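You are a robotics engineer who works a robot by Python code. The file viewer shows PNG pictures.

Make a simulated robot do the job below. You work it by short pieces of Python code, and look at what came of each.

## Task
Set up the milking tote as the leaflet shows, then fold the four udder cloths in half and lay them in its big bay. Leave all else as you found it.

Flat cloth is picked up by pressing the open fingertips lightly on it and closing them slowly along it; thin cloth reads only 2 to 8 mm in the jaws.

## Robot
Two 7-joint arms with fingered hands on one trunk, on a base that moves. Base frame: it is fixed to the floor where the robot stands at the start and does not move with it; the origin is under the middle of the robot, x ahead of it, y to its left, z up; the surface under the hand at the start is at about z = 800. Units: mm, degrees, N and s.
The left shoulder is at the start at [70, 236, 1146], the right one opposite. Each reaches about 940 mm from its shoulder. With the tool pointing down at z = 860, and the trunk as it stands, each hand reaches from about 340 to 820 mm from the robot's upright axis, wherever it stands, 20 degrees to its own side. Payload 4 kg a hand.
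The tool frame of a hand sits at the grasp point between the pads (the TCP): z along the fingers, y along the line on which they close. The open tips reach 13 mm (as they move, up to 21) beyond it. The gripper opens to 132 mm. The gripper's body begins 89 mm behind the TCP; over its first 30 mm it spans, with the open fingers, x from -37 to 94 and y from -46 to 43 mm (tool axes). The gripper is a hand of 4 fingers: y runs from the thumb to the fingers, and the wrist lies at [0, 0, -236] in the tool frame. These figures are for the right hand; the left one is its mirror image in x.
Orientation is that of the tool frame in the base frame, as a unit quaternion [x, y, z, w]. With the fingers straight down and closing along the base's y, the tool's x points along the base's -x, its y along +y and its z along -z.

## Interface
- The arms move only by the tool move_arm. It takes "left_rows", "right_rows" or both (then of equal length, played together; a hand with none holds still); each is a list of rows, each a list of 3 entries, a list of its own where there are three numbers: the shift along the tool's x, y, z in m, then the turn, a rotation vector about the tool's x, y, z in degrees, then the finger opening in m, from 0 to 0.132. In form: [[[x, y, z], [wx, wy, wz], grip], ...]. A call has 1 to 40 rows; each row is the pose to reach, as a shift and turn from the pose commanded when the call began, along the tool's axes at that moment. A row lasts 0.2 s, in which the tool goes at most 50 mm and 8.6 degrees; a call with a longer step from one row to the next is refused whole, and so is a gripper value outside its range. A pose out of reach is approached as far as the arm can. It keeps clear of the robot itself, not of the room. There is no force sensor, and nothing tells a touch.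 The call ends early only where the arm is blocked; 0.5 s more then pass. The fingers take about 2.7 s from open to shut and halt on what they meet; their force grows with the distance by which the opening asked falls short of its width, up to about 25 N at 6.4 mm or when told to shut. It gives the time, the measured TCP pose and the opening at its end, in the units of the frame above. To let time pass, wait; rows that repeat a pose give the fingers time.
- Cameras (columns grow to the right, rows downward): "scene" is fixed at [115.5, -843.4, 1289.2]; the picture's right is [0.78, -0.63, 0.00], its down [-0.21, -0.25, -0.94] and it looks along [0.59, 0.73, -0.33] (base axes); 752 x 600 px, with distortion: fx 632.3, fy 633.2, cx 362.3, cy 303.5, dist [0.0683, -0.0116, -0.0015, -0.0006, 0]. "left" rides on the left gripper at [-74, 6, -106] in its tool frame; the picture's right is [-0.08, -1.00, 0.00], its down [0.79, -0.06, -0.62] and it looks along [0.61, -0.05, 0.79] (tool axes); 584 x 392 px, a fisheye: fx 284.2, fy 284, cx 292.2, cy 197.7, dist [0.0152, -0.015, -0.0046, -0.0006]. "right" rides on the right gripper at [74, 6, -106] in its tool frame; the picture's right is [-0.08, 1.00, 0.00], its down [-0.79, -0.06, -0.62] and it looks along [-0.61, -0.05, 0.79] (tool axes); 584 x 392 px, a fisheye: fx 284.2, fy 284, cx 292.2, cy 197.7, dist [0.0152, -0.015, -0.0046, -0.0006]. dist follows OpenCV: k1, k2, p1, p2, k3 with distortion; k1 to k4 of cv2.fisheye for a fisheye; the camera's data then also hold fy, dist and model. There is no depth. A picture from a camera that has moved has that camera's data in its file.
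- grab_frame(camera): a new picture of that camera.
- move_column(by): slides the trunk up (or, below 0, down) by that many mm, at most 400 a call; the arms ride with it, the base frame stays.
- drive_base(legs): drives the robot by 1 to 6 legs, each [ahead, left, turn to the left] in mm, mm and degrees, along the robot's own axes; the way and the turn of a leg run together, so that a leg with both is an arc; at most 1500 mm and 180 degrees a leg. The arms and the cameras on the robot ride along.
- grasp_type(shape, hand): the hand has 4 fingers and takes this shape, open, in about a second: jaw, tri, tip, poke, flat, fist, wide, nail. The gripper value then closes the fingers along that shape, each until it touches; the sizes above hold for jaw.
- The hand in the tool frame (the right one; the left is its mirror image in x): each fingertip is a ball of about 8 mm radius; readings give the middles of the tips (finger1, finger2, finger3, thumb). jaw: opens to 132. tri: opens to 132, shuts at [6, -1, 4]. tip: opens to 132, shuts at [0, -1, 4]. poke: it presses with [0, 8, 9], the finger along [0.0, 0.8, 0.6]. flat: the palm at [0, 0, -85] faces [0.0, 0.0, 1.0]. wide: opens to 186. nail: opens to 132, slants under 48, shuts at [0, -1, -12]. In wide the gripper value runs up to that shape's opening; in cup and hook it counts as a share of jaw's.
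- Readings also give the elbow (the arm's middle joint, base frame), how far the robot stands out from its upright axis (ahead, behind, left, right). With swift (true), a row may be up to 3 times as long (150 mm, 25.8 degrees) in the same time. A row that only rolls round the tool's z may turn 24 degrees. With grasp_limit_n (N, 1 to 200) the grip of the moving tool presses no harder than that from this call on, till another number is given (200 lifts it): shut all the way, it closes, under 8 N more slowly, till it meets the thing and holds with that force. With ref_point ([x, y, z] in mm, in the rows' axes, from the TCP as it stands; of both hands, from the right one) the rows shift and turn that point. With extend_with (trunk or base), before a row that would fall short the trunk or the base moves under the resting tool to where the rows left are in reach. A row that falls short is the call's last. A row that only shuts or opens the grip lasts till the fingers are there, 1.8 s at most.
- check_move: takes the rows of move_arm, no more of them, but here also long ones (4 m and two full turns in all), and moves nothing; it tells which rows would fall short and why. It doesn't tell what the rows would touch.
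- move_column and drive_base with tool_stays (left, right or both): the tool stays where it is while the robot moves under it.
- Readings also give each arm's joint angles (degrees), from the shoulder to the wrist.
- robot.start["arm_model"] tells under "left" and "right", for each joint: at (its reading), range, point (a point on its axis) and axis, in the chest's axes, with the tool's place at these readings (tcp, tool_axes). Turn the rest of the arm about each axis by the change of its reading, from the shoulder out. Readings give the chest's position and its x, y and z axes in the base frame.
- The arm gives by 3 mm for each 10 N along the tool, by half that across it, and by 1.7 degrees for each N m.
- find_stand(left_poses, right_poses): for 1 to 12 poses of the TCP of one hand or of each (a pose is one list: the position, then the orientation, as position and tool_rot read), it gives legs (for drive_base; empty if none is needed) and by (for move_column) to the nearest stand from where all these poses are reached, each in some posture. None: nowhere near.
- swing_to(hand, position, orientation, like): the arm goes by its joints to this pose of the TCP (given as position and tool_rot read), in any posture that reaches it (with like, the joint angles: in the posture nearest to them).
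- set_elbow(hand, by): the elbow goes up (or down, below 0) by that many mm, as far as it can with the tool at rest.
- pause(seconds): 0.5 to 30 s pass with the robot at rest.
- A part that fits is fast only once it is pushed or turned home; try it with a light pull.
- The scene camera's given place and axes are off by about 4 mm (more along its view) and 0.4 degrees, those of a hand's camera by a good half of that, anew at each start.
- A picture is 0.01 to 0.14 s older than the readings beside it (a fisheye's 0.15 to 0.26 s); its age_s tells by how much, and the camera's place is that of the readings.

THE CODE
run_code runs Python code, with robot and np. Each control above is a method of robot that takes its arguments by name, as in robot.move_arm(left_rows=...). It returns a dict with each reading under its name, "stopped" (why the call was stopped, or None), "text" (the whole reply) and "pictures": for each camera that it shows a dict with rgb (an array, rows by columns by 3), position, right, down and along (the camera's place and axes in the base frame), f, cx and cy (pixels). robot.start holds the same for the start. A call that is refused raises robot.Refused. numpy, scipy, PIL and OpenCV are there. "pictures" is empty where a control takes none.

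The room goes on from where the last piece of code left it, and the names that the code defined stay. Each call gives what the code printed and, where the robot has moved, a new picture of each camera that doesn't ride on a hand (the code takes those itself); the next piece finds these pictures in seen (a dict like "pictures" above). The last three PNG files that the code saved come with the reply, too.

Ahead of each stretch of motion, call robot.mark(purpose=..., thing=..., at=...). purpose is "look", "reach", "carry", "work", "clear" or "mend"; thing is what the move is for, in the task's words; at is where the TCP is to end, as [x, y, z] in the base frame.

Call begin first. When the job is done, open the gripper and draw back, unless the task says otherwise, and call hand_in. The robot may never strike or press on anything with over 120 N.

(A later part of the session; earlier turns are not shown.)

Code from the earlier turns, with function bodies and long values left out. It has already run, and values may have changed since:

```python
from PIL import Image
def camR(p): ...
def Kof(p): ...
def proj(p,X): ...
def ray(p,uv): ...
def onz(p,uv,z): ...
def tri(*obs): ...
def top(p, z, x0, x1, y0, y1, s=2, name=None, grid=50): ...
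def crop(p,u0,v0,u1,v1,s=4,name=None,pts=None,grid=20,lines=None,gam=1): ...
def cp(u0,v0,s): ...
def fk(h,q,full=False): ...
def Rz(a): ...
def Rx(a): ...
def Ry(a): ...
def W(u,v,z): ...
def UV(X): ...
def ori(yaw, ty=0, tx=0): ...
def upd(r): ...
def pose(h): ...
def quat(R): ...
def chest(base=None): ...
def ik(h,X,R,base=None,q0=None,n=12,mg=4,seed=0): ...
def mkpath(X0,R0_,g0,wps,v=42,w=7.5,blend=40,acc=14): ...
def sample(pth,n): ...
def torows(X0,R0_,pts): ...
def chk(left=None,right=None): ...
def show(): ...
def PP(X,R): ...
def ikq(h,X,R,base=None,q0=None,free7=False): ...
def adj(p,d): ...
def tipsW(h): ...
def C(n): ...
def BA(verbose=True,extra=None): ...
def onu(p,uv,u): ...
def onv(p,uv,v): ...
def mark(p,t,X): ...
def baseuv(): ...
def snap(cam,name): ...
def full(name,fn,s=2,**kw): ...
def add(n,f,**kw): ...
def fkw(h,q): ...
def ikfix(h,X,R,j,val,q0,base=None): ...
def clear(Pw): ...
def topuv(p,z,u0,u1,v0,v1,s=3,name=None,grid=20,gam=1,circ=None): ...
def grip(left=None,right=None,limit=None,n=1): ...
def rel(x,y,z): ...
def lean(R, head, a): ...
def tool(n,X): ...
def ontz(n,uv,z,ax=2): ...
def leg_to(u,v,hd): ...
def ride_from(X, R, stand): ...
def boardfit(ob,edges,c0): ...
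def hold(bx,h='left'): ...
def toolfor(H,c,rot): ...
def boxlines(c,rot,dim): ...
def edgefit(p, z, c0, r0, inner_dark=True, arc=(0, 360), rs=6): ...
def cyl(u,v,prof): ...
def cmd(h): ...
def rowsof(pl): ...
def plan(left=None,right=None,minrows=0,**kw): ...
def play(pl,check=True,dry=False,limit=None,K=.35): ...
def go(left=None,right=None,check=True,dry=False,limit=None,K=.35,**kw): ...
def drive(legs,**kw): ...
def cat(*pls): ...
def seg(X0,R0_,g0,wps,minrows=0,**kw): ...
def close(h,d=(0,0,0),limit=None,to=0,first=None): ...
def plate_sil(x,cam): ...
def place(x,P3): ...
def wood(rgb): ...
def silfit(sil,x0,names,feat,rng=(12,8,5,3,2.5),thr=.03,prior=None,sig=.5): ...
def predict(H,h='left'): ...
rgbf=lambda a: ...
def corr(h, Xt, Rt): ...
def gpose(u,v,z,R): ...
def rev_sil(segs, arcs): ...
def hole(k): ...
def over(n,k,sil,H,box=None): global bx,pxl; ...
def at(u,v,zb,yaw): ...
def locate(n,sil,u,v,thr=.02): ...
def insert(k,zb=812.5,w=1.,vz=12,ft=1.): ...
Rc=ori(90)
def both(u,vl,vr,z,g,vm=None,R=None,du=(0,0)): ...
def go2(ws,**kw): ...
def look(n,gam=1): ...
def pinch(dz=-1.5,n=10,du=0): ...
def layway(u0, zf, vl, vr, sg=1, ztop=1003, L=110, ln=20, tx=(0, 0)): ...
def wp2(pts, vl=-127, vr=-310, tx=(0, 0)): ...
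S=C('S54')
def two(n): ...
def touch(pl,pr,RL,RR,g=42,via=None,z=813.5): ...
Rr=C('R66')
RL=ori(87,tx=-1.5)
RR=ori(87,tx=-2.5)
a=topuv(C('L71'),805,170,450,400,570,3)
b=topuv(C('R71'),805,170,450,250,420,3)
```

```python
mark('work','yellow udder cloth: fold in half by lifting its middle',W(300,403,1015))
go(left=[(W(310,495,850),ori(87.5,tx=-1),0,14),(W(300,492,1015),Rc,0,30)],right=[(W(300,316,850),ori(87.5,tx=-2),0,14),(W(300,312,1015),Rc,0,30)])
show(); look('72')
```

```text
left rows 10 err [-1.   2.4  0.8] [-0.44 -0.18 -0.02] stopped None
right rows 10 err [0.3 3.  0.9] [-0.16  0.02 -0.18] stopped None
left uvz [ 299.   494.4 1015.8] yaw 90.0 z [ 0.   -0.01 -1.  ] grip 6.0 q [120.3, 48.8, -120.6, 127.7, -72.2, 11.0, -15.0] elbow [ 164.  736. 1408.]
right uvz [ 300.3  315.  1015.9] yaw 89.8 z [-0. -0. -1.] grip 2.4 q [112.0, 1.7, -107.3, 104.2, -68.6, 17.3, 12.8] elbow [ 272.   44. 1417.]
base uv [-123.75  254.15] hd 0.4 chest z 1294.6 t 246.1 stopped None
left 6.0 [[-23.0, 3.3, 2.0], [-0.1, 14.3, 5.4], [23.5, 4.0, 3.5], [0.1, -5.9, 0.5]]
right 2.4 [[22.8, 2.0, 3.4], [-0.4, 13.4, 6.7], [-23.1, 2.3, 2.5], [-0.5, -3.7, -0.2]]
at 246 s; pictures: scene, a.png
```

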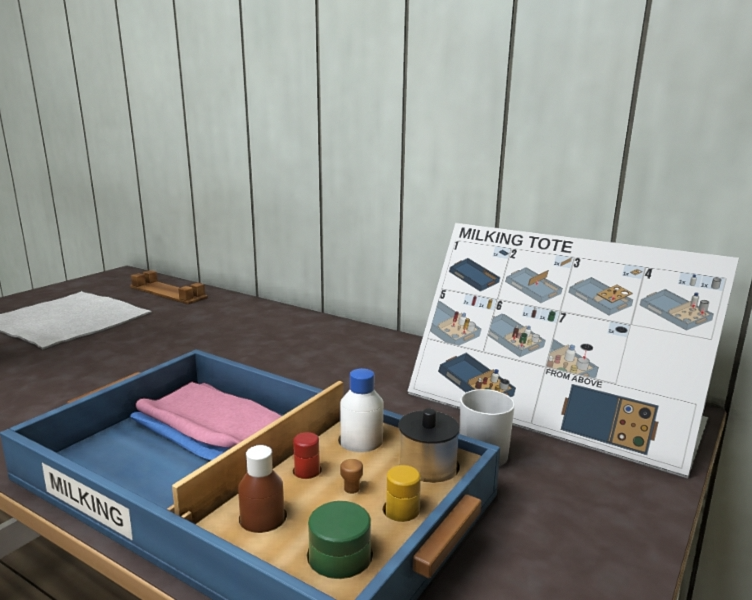

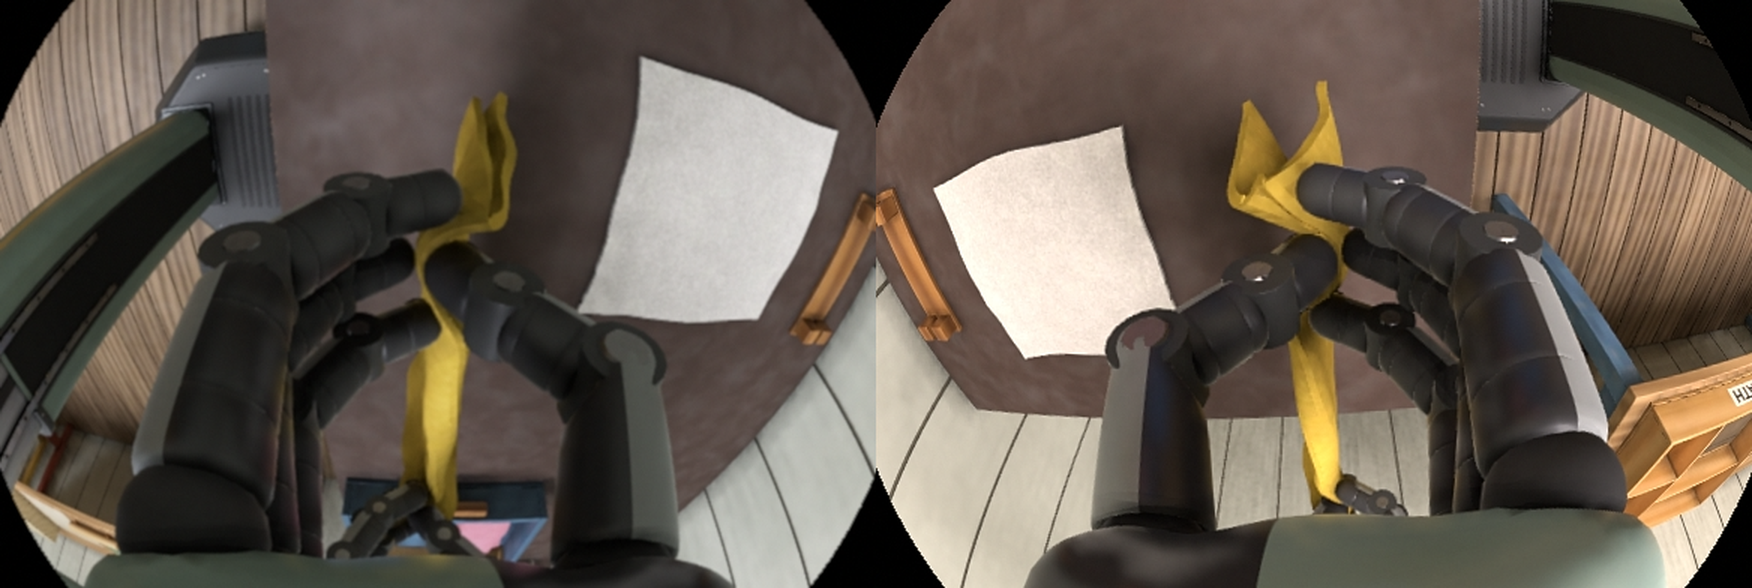

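```python
mark('carry','yellow udder cloth to the big bay',W(338,-217,840))
drive([leg_to(-135,-170,0.4)]); show(); look('73')
crop(C('S73'),0,250,200,450,5,'b.png')
a=crop(C('L73'),270,40,400,180,5,gam=.8); b=crop(C('R73'),200,40,330,180,5,gam=.8)
Image.fromarray(np.hstack([a,b])).save('c.png')
```

```text
left uvz [ 287.2   68.7 1016. ] yaw 89.7 z [ 0. -0. -1.] grip 6.0 q [120.2, 48.6, -120.7, 127.5, -72.3, 11.0, -15.0] elbow [ 155.  311. 1409.]
right uvz [ 286.4 -110.5 1015.1] yaw 89.7 z [-0. -0. -1.] grip 0.2 q [111.9, 1.7, -107.4, 104.2, -68.6, 17.2, 12.7] elbow [ 260. -384. 1415.]
base uv [-140.1  -168.92] hd 0.1 chest z 1295.6 t 249.3 stopped None
left 6.0 [[-22.8, 1.7, 1.1], [-0.1, 14.3, 5.4], [23.9, 3.4, 1.8], [0.1, -5.9, 0.5]]
right 0.2 [[23.9, -7.9, -0.9], [-0.2, 14.5, 7.9], [-23.2, -1.2, 2.0], [-0.3, 3.5, -1.7]]
at 249 s; pictures: scene, a.png, b.png, c.png
```

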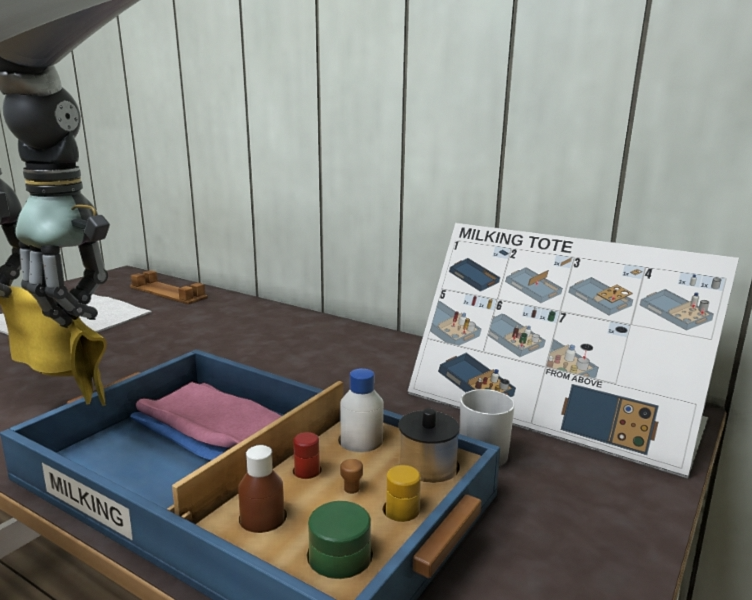

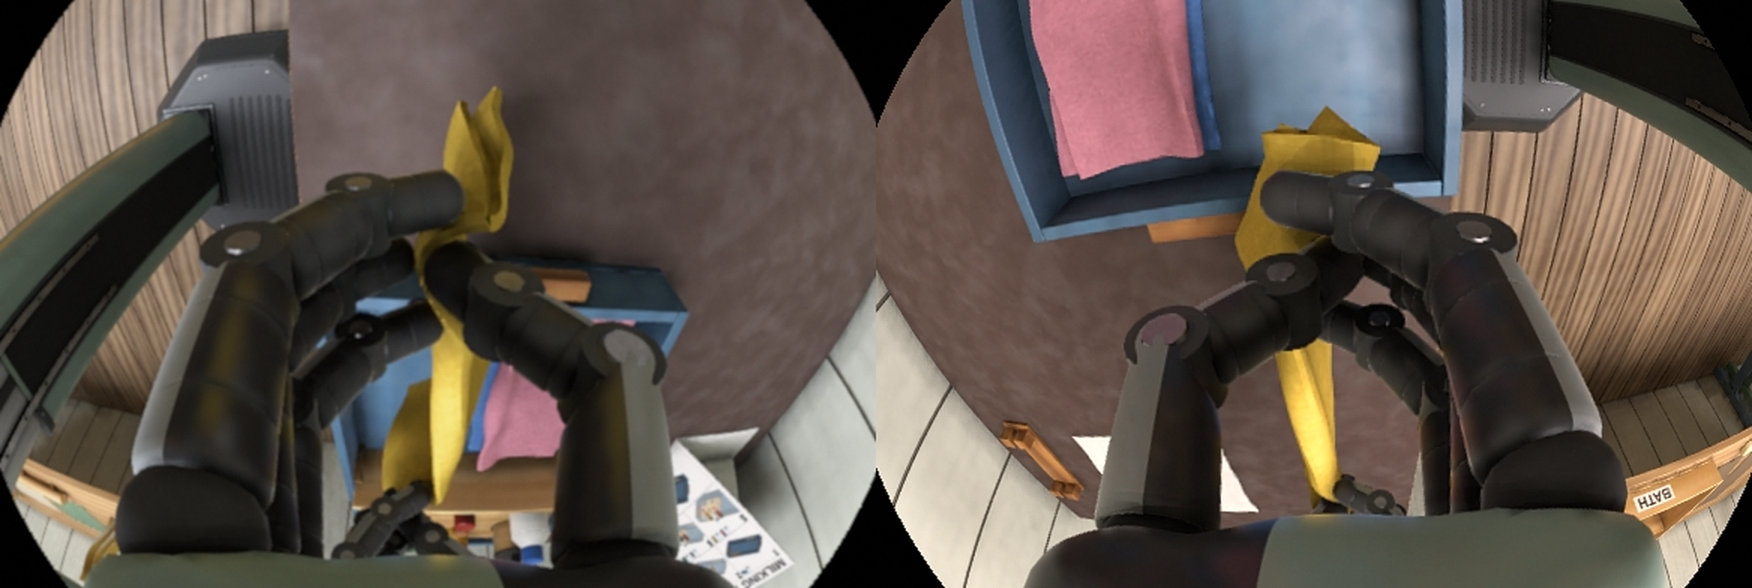

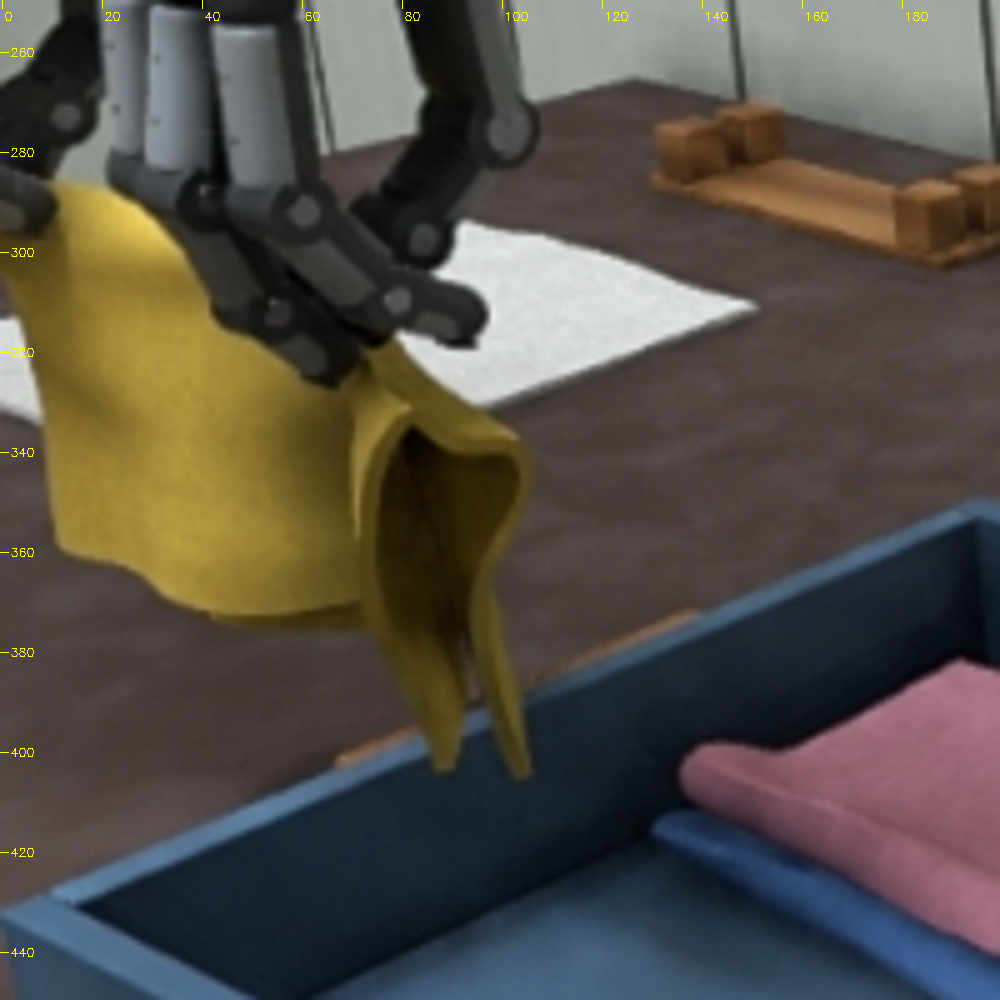

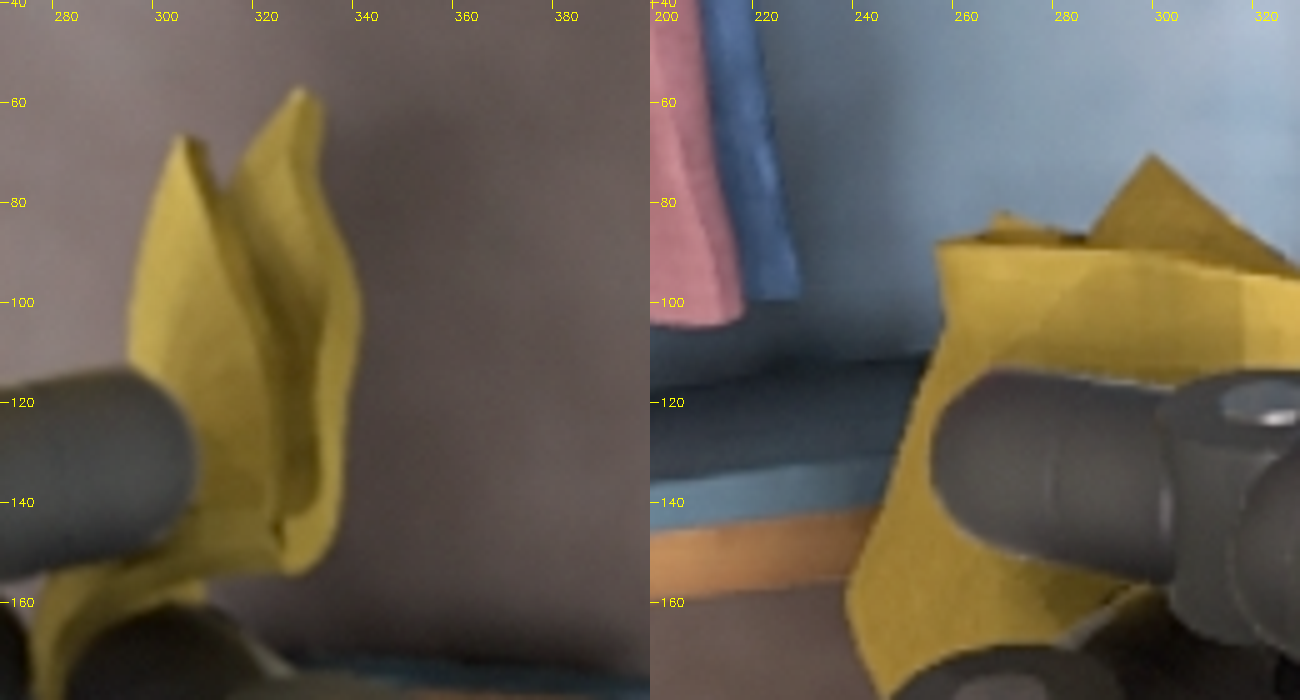

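```python
snap('left','L73b'); snap('right','R73b'); snap('scene','S73b')
a=crop(C('R73b'),230,100,360,260,5,gam=.55); b=crop(C('L73b'),220,270,330,390,800/120,gam=.55)
Image.fromarray(a).save('a.png'); Image.fromarray(b).save('b.png')
S=C('S73b');Rr=C('R73b')
for nm,a,b in [('near',(88,404),(300,70.5)),('far',(104,405),(270.5,82)),('ridge far',(104,339),(257,88)),('ridge near',(81,330),(335,97))]:
    X,e=tri((S,a),(Rr,b)); print(nm,UV(X).round(1),e)
crop(S,30,270,130,370,9,'c.png',gam=.7)
```

```text
Traceback (most recent call last):
  File "code123", line 2, in <module>
    a=crop(C('R73b'),230,100,360,260,5,gam=.55); b=crop(C('L73b'),220,270,330,390,800/120,gam=.55)
                                                   ~~~~^^^^^^^^^^^^^^^^^^^^^^^^^^^^^^^^^^^^^^^^^^^
  File "code2", line 69, in crop
    im=np.array(Image.fromarray(rgb).crop((u0,v0,u1,v1)).resize(((u1-u0)*s,(v1-v0)*s),Image.BICUBIC))
                ~~~~~~~~~~~~~~~~~~~~~~~~~~~~~~~~~~~~~~~~~~~~~~~^^^^^^^^^^^^^^^^^^^^^^^^^^^^^^^^^^^^^
TypeError: 'float' object cannot be interpreted as an integer
at 251 s; pictures: none, as the robot has not moved
```

```python
a=crop(C('R73b'),230,60,360,260,5,gam=.55); b=crop(C('L73b'),220,270,330,390,7,gam=.55)
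Image.fromarray(a).save('a.png'); Image.fromarray(b).save('b.png')
S=C('S73b');Rr=C('R73b')
for nm,a,b in [('near',(88,404),(300,70.5)),('far',(104,405),(270.5,82)),('ridge far',(104,339),(257,88)),('ridge near',(81,330),(335,97))]:
    X,e=tri((S,a),(Rr,b)); print(nm,UV(X).round(1),e)
crop(S,0,270,150,420,6,'c.png',gam=.7)
```

```text
near [ 278.2 -129.2  892.7] [2.1, 2.1]
far [ 305.2 -117.9  875.9] [1.0, 1.0]
ridge far [ 302.7 -142.1  978.5] [1.0, 1.0]
ridge near [ 269.  -144.2 1002.4] [2.8, 2.8]
at 251 s; pictures: a.png, b.png, c.png
```

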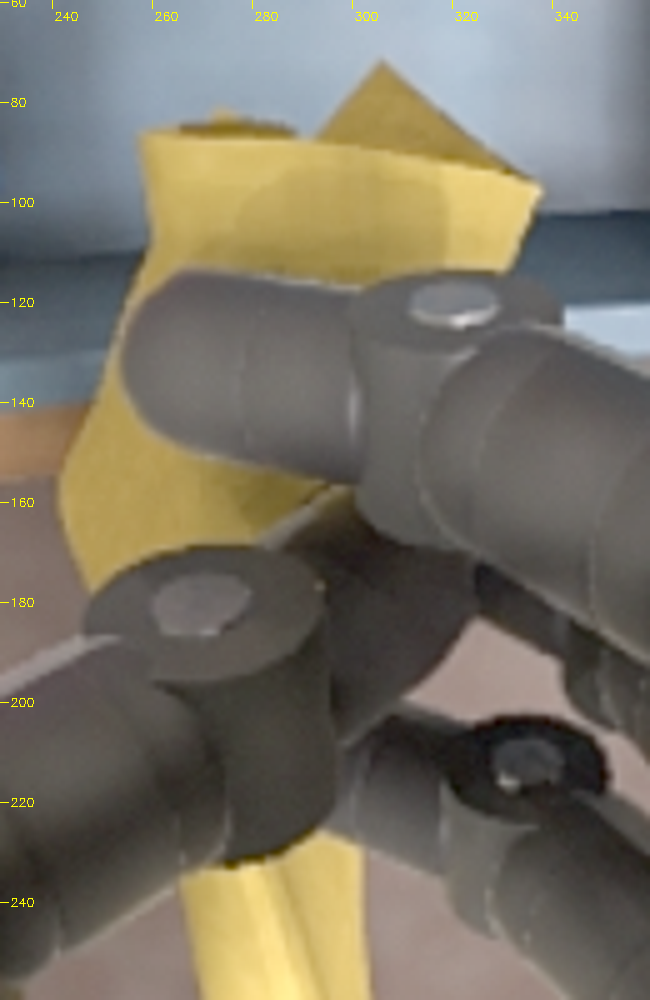

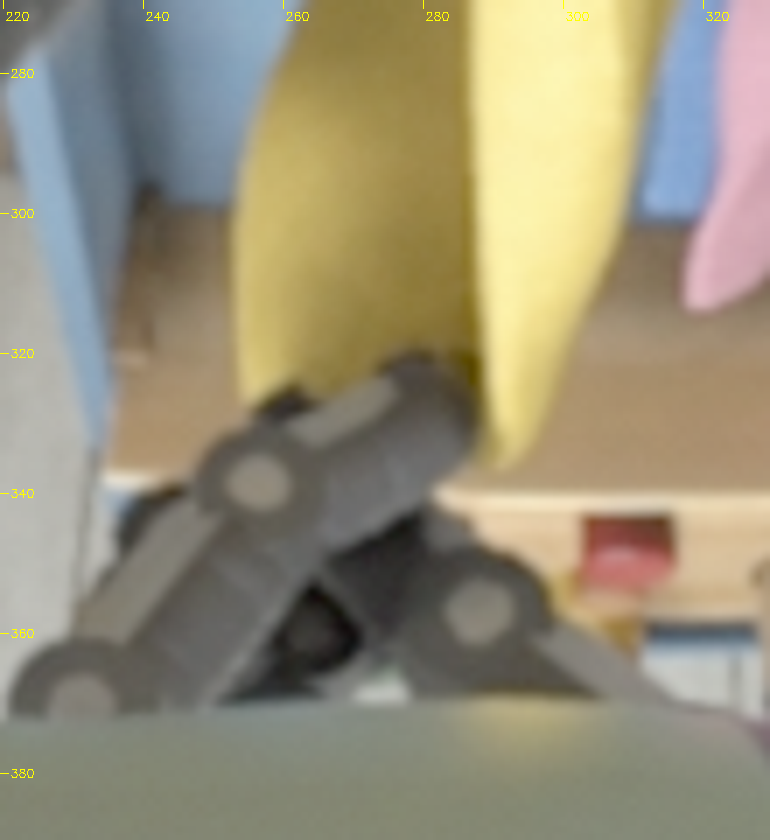

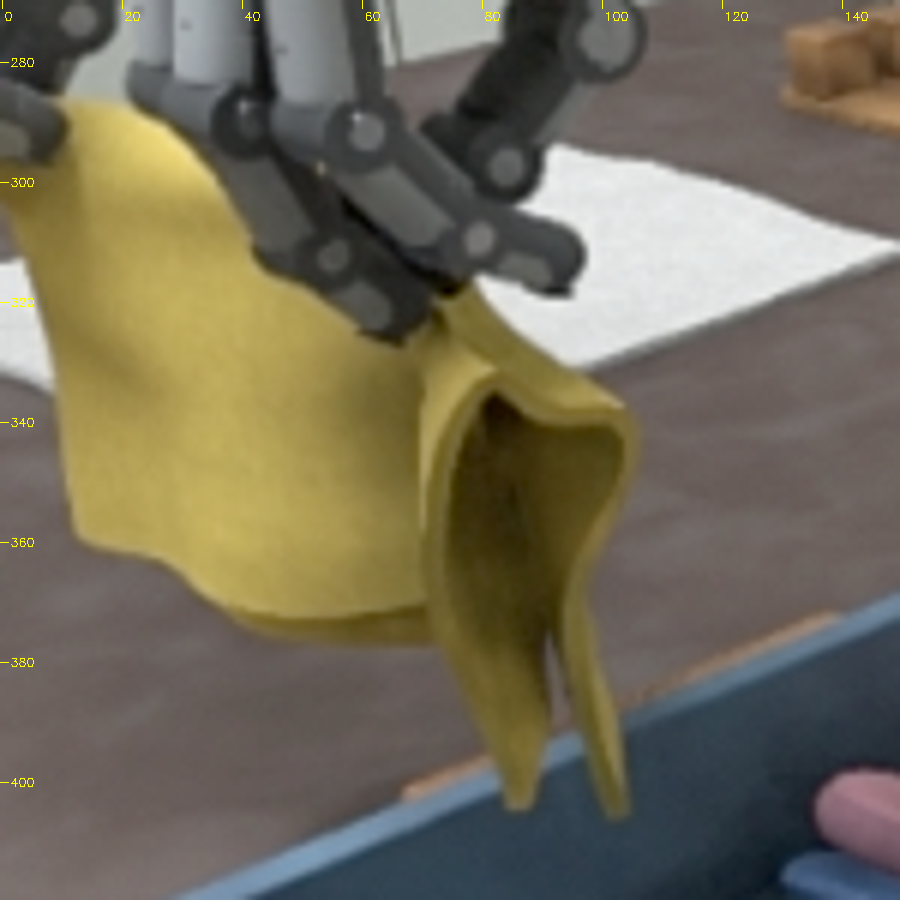

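```python
w=wp2([(252,1021,6,0,26),(246,988,16,0,18),(210,957,24,0,14)],vl=-128,vr=-305)
w2=wp2([(232,943,24,0,14),(258,918,23,0,16),(300,870,21,0,16),(336,840,20,0,12)],vl=-128,vr=-305)
go(left=w['left']+w2['left'],right=w['right']+w2['right'],blend=20,dry=True)
go(left=w['left'],right=w['right'],blend=20,acc=9)
look('74',gam=.8)
crop(C('S74'),20,300,260,540,4,'b.png',gam=.8)
a=crop(C('L74'),270,30,420,180,5,gam=.8); b=crop(C('R74'),180,30,330,180,5,gam=.8)
Image.fromarray(np.hstack([a,b])).save('c.png')
```

```text
rows 28 every row is in reach
left fingertips at the last pose, as now bent (base frame): [[350.0, -6.0, 838.0], [344.0, -32.0, 838.0], [362.0, -50.0, 838.0], [364.0, -26.0, 837.0]]
right fingertips at the last pose, as now bent (base frame): [[424.0, -217.0, 838.0], [396.0, -201.0, 836.0], [404.0, -175.0, 837.0], [407.0, -198.0, 843.0]]
left rows 17 err [ 0.1 -1.5 -0.9] [ 0.06 -0.19 -0.17] stopped None
right rows 17 err [ 0.3 -0.4 -1. ] [-0.19 -0.29  0.31] stopped None
left 5.2 [[-22.8, 1.7, 1.1], [-0.1, 14.3, 5.4], [23.9, 3.4, 1.8], [0.7, -4.5, 0.7]]
right 0.2 [[22.7, -9.4, -1.1], [0.1, 13.4, 8.9], [-22.7, -2.5, 2.2], [0.2, 3.6, -1.0]]
at 255 s; pictures: scene, a.png, b.png, c.png
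```

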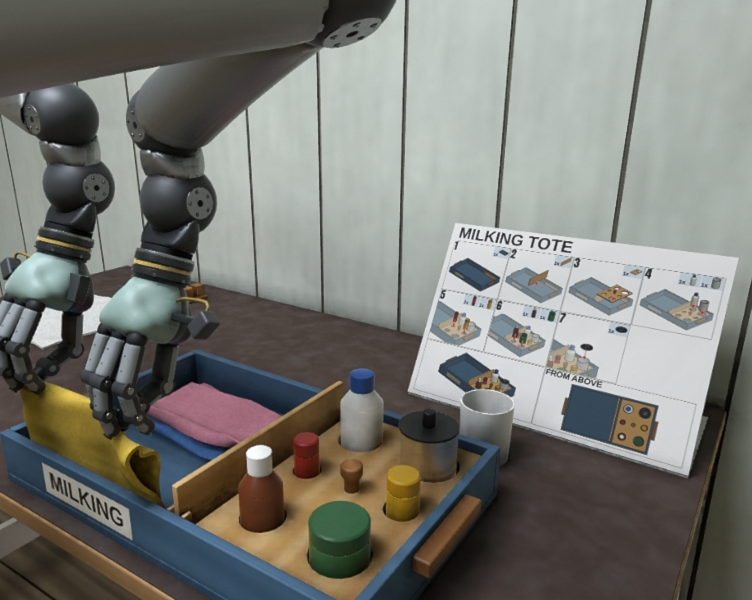

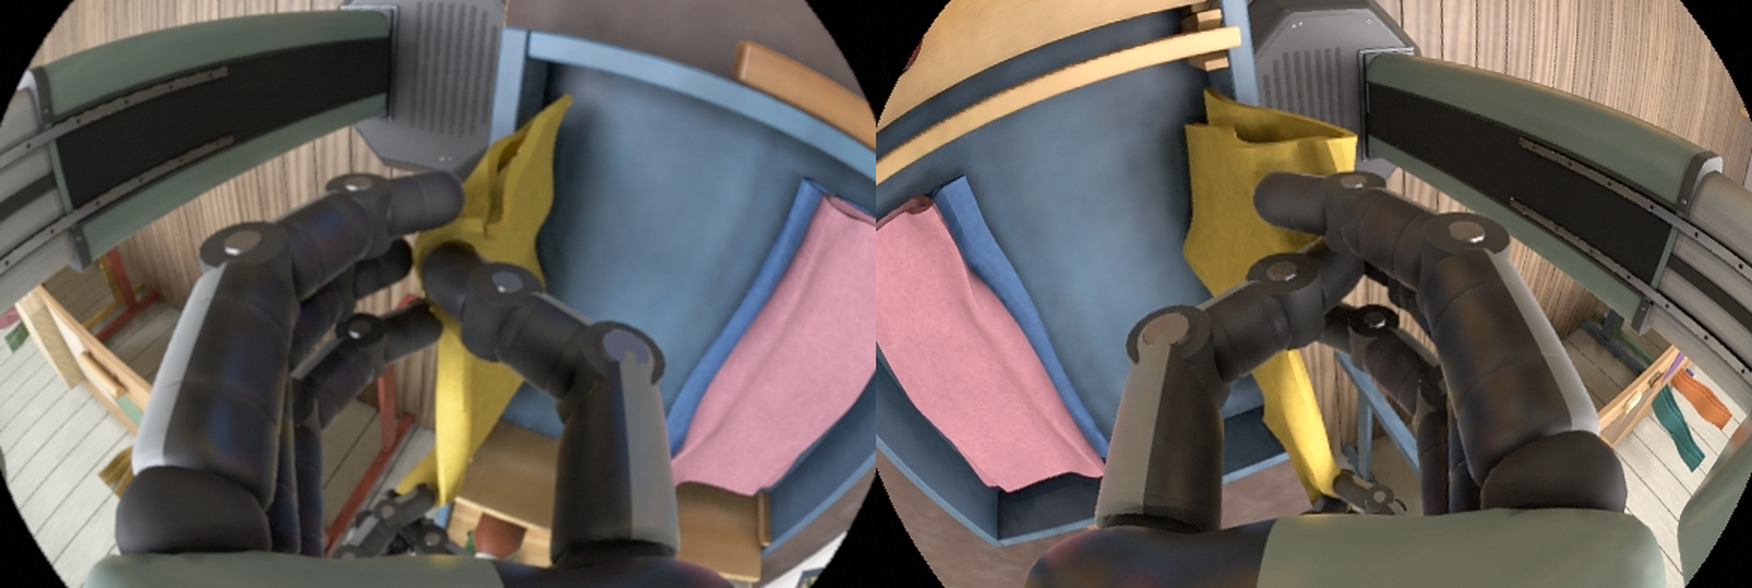

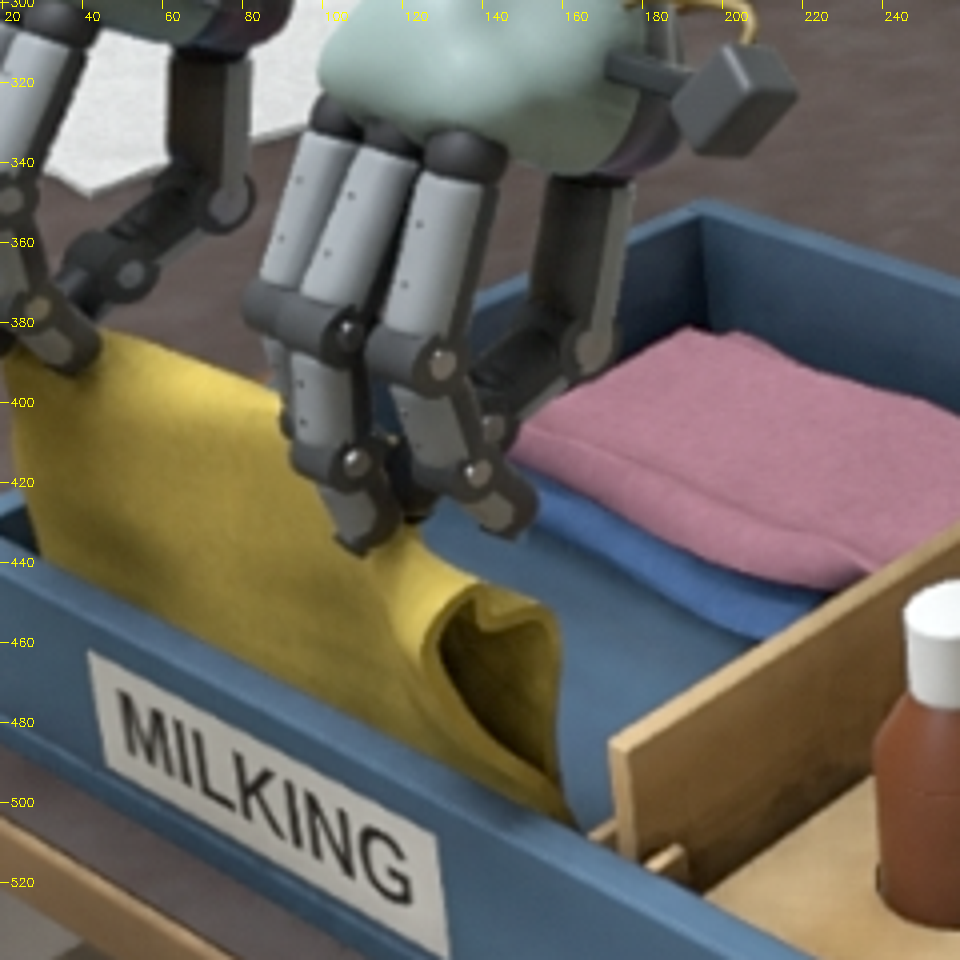

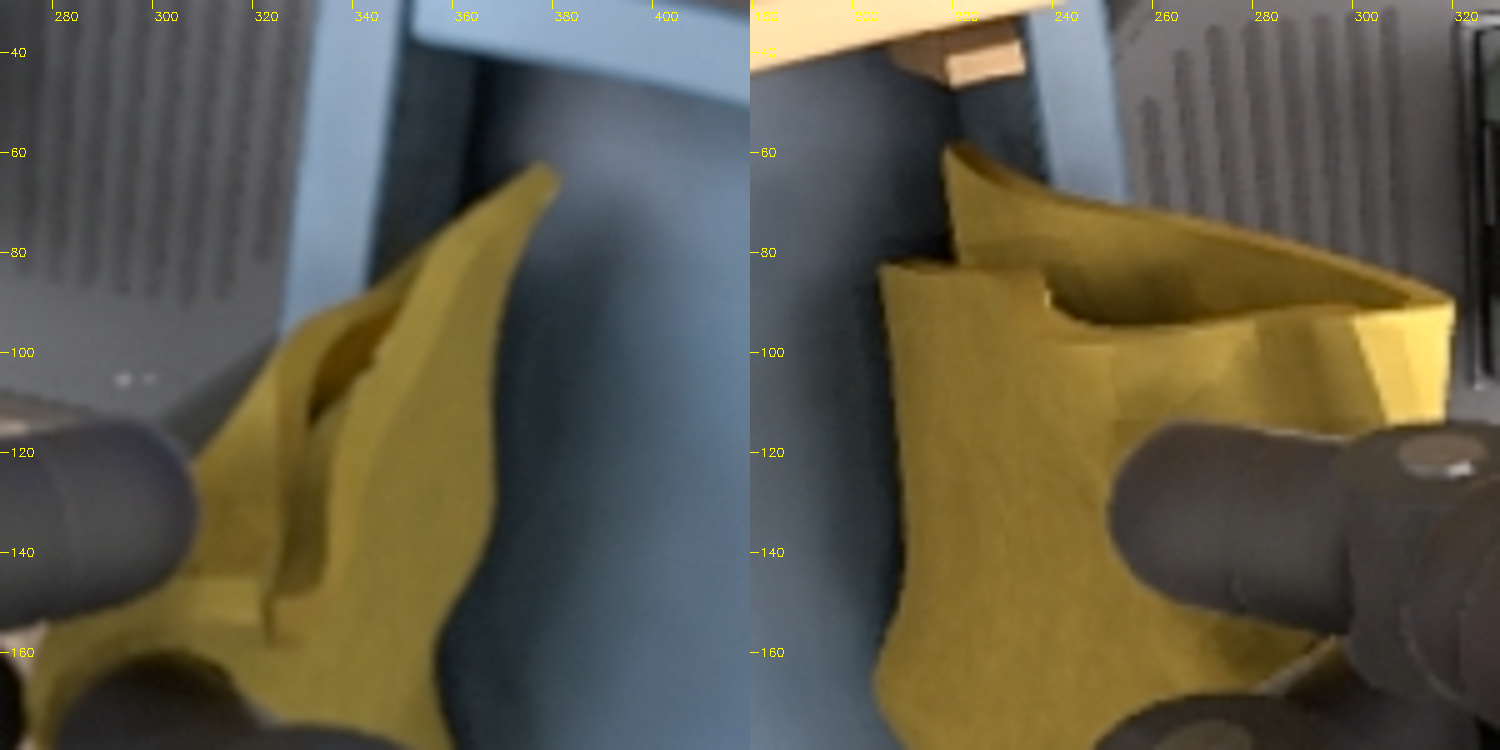

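```python
w2=wp2([(236,945,24,0,14),(261,920,23,0,16),(302,871,21,0,16),(337,840,20,0,12)],vl=-128,vr=-305)
go(left=w2['left'],right=w2['right'],blend=18)
look('75',gam=.8)
a=topuv(C('L75'),820,190,390,-220,-70,4,gam=.8); b=topuv(C('R75'),820,190,390,-370,-220,4,gam=.8)
Image.fromarray(np.hstack([a,b])).save('b.png')
crop(C('S75'),20,340,280,540,4,'c.png',gam=.8)
```

```text
left rows 13 err [-0.8 -1.2 -0.9] [-0.1   0.19  0.03] stopped None
right rows 13 err [ 1.9 -2.  -1.9] [0.14 0.32 0.31] stopped None
left 5.2 [[-22.8, 1.7, 1.1], [-0.1, 14.3, 5.4], [23.9, 3.4, 1.8], [0.7, -4.5, 0.7]]
right 0.2 [[22.7, -9.4, -1.1], [0.1, 13.4, 8.9], [-22.7, -2.5, 2.2], [0.2, 3.6, -1.0]]
at 258 s; pictures: scene, a.png, b.png, c.png
```

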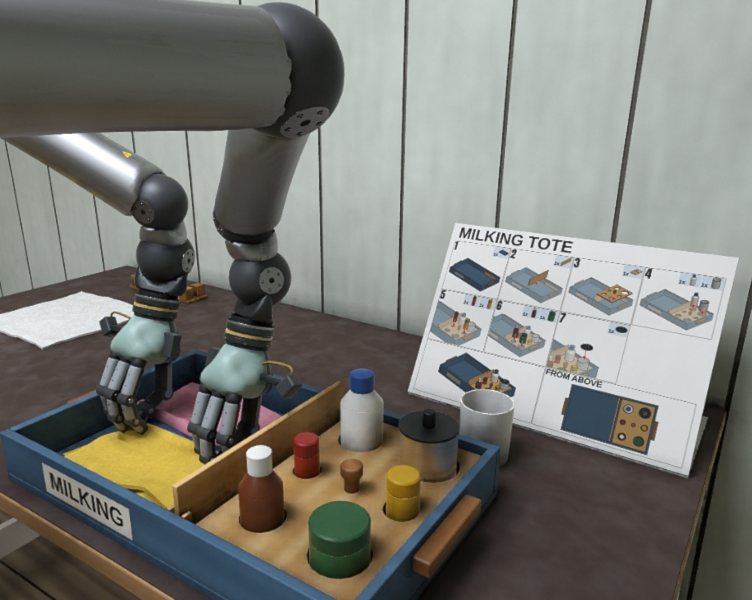

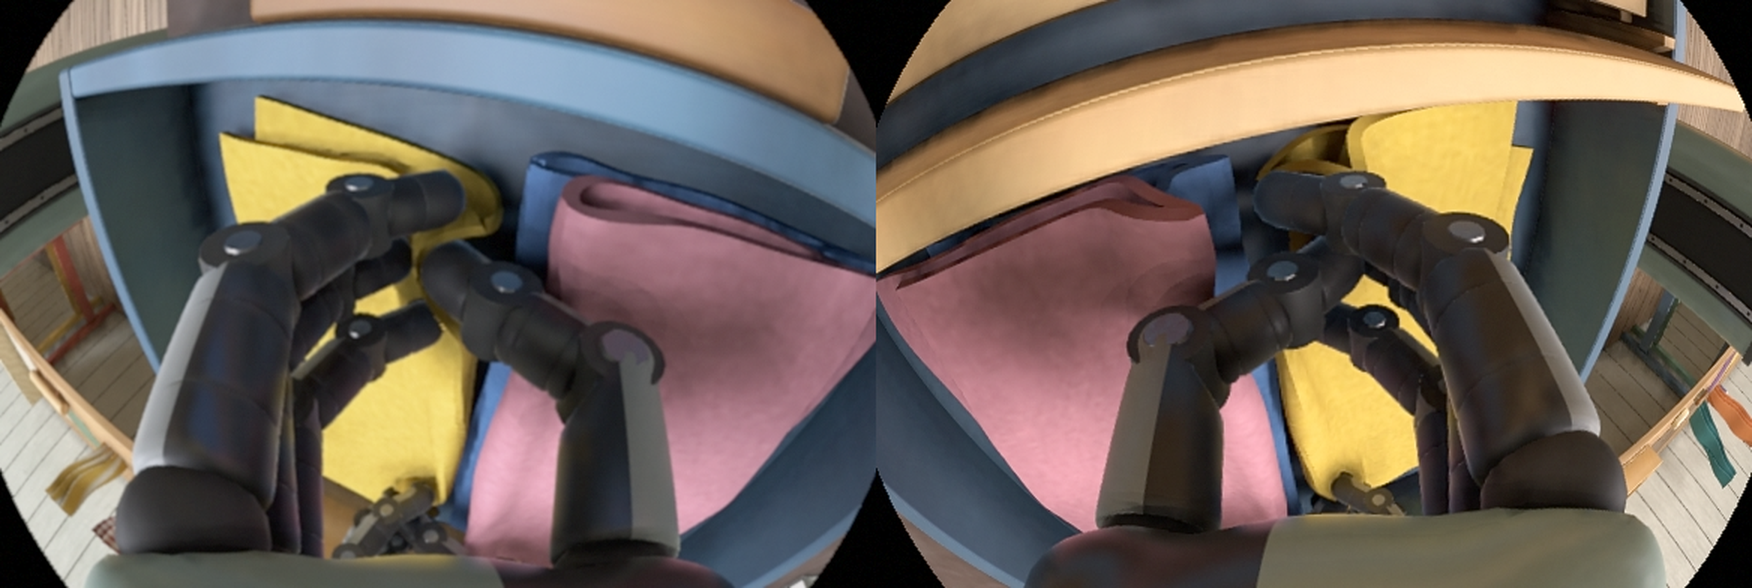

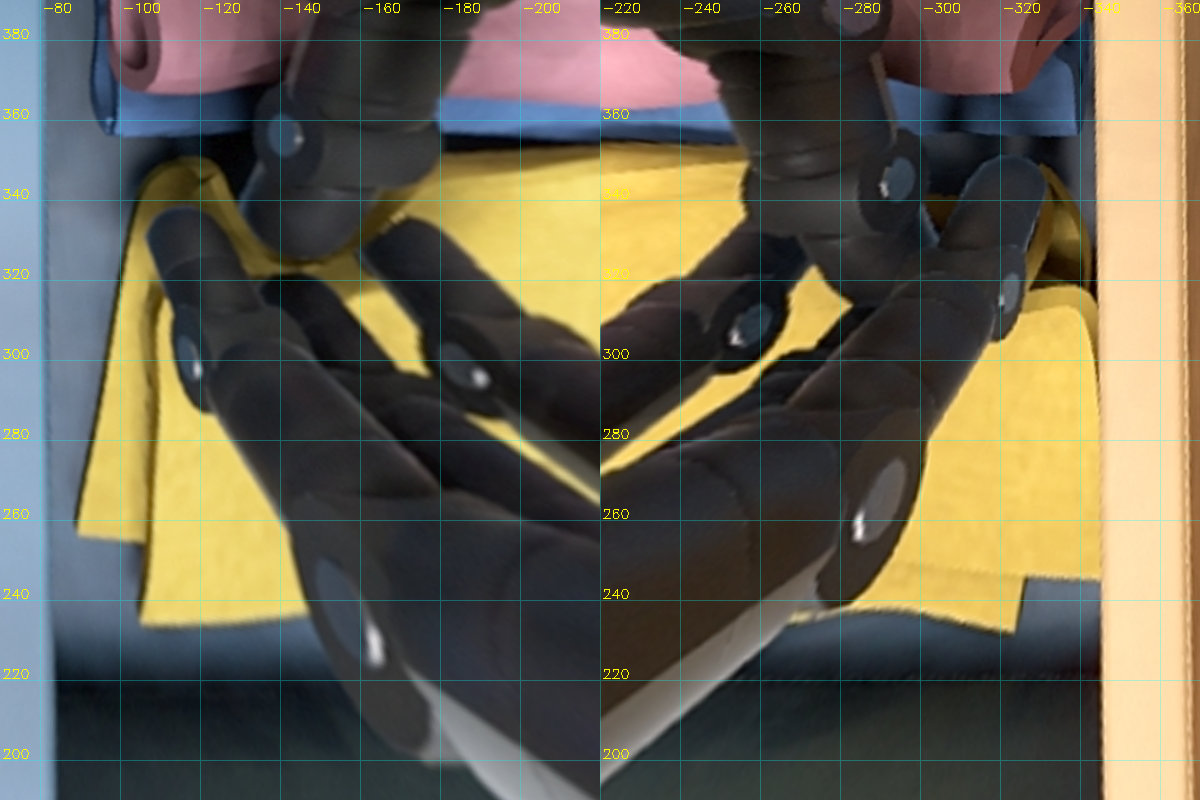

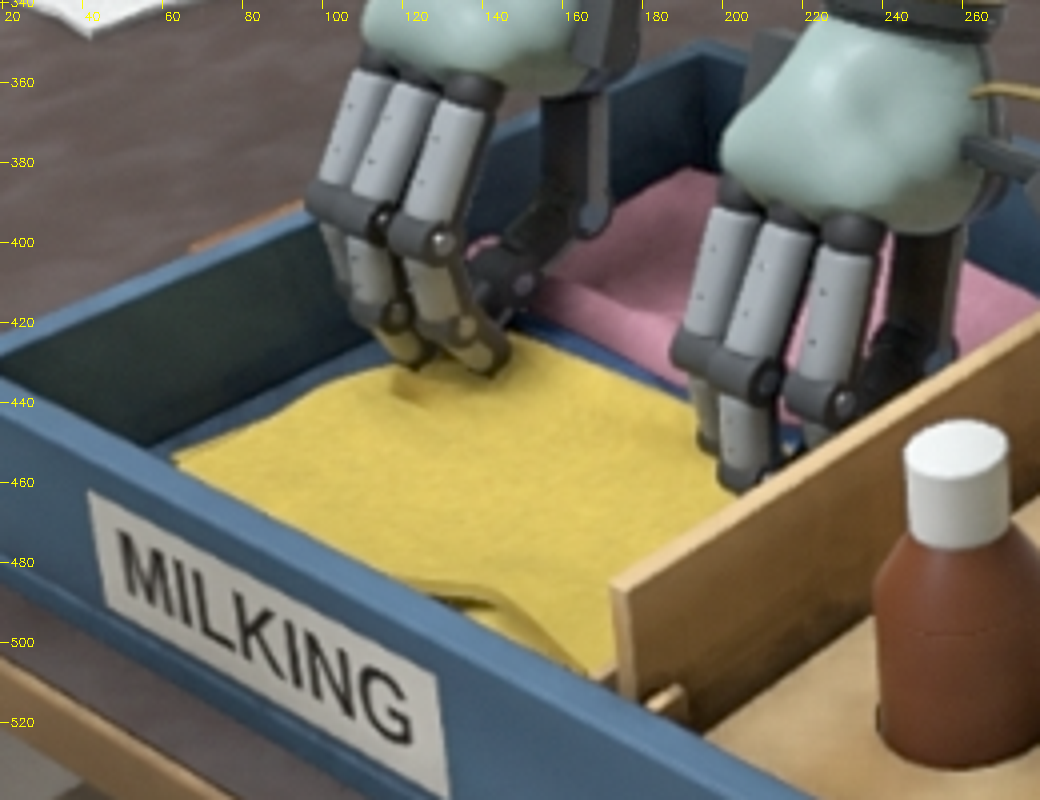

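```python
mark('mend','yellow udder cloth: bring its free edges together',W(315,-208,842))
def wp3(pts):
    # (u left,u right,v left,v right,z,lean,grip,vmax)
    return {'left':[(W(a,c,z),lean(Rc,180,ln),g,vm) for a,b,c,d,z,ln,g,vm in pts],'right':[(W(b,d,z),lean(Rc,180,ln),g,vm) for a,b,c,d,z,ln,g,vm in pts]}
w=wp3([(305,305,-129,-306,880,21,0,22),(245,245,-132,-309,950,24,0,22),(198,198,-134,-311,958,24,0,16)])
go(left=w['left'],right=w['right'],blend=24,acc=10)
look('76',gam=.8)
crop(C('S76'),20,300,260,540,4,'b.png',gam=.8)
a=crop(C('L76'),270,30,420,180,5,gam=.8); b=crop(C('R76'),180,30,330,180,5,gam=.8)
Image.fromarray(np.hstack([a,b])).save('c.png')
```

```text
left rows 12 err [-0.6 -1.  -1. ] [0.07 0.07 0.09] stopped None
right rows 12 err [-0.5  1.7 -1.5] [0.05 0.09 0.02] stopped None
left 5.2 [[-22.8, 1.7, 1.1], [-0.1, 14.3, 5.4], [23.9, 3.4, 1.8], [0.7, -4.5, 0.7]]
right 0.2 [[22.7, -9.4, -1.1], [0.1, 13.4, 8.9], [-22.7, -2.5, 2.2], [0.2, 3.6, -1.0]]
at 262 s; pictures: scene, a.png, b.png, c.png
```

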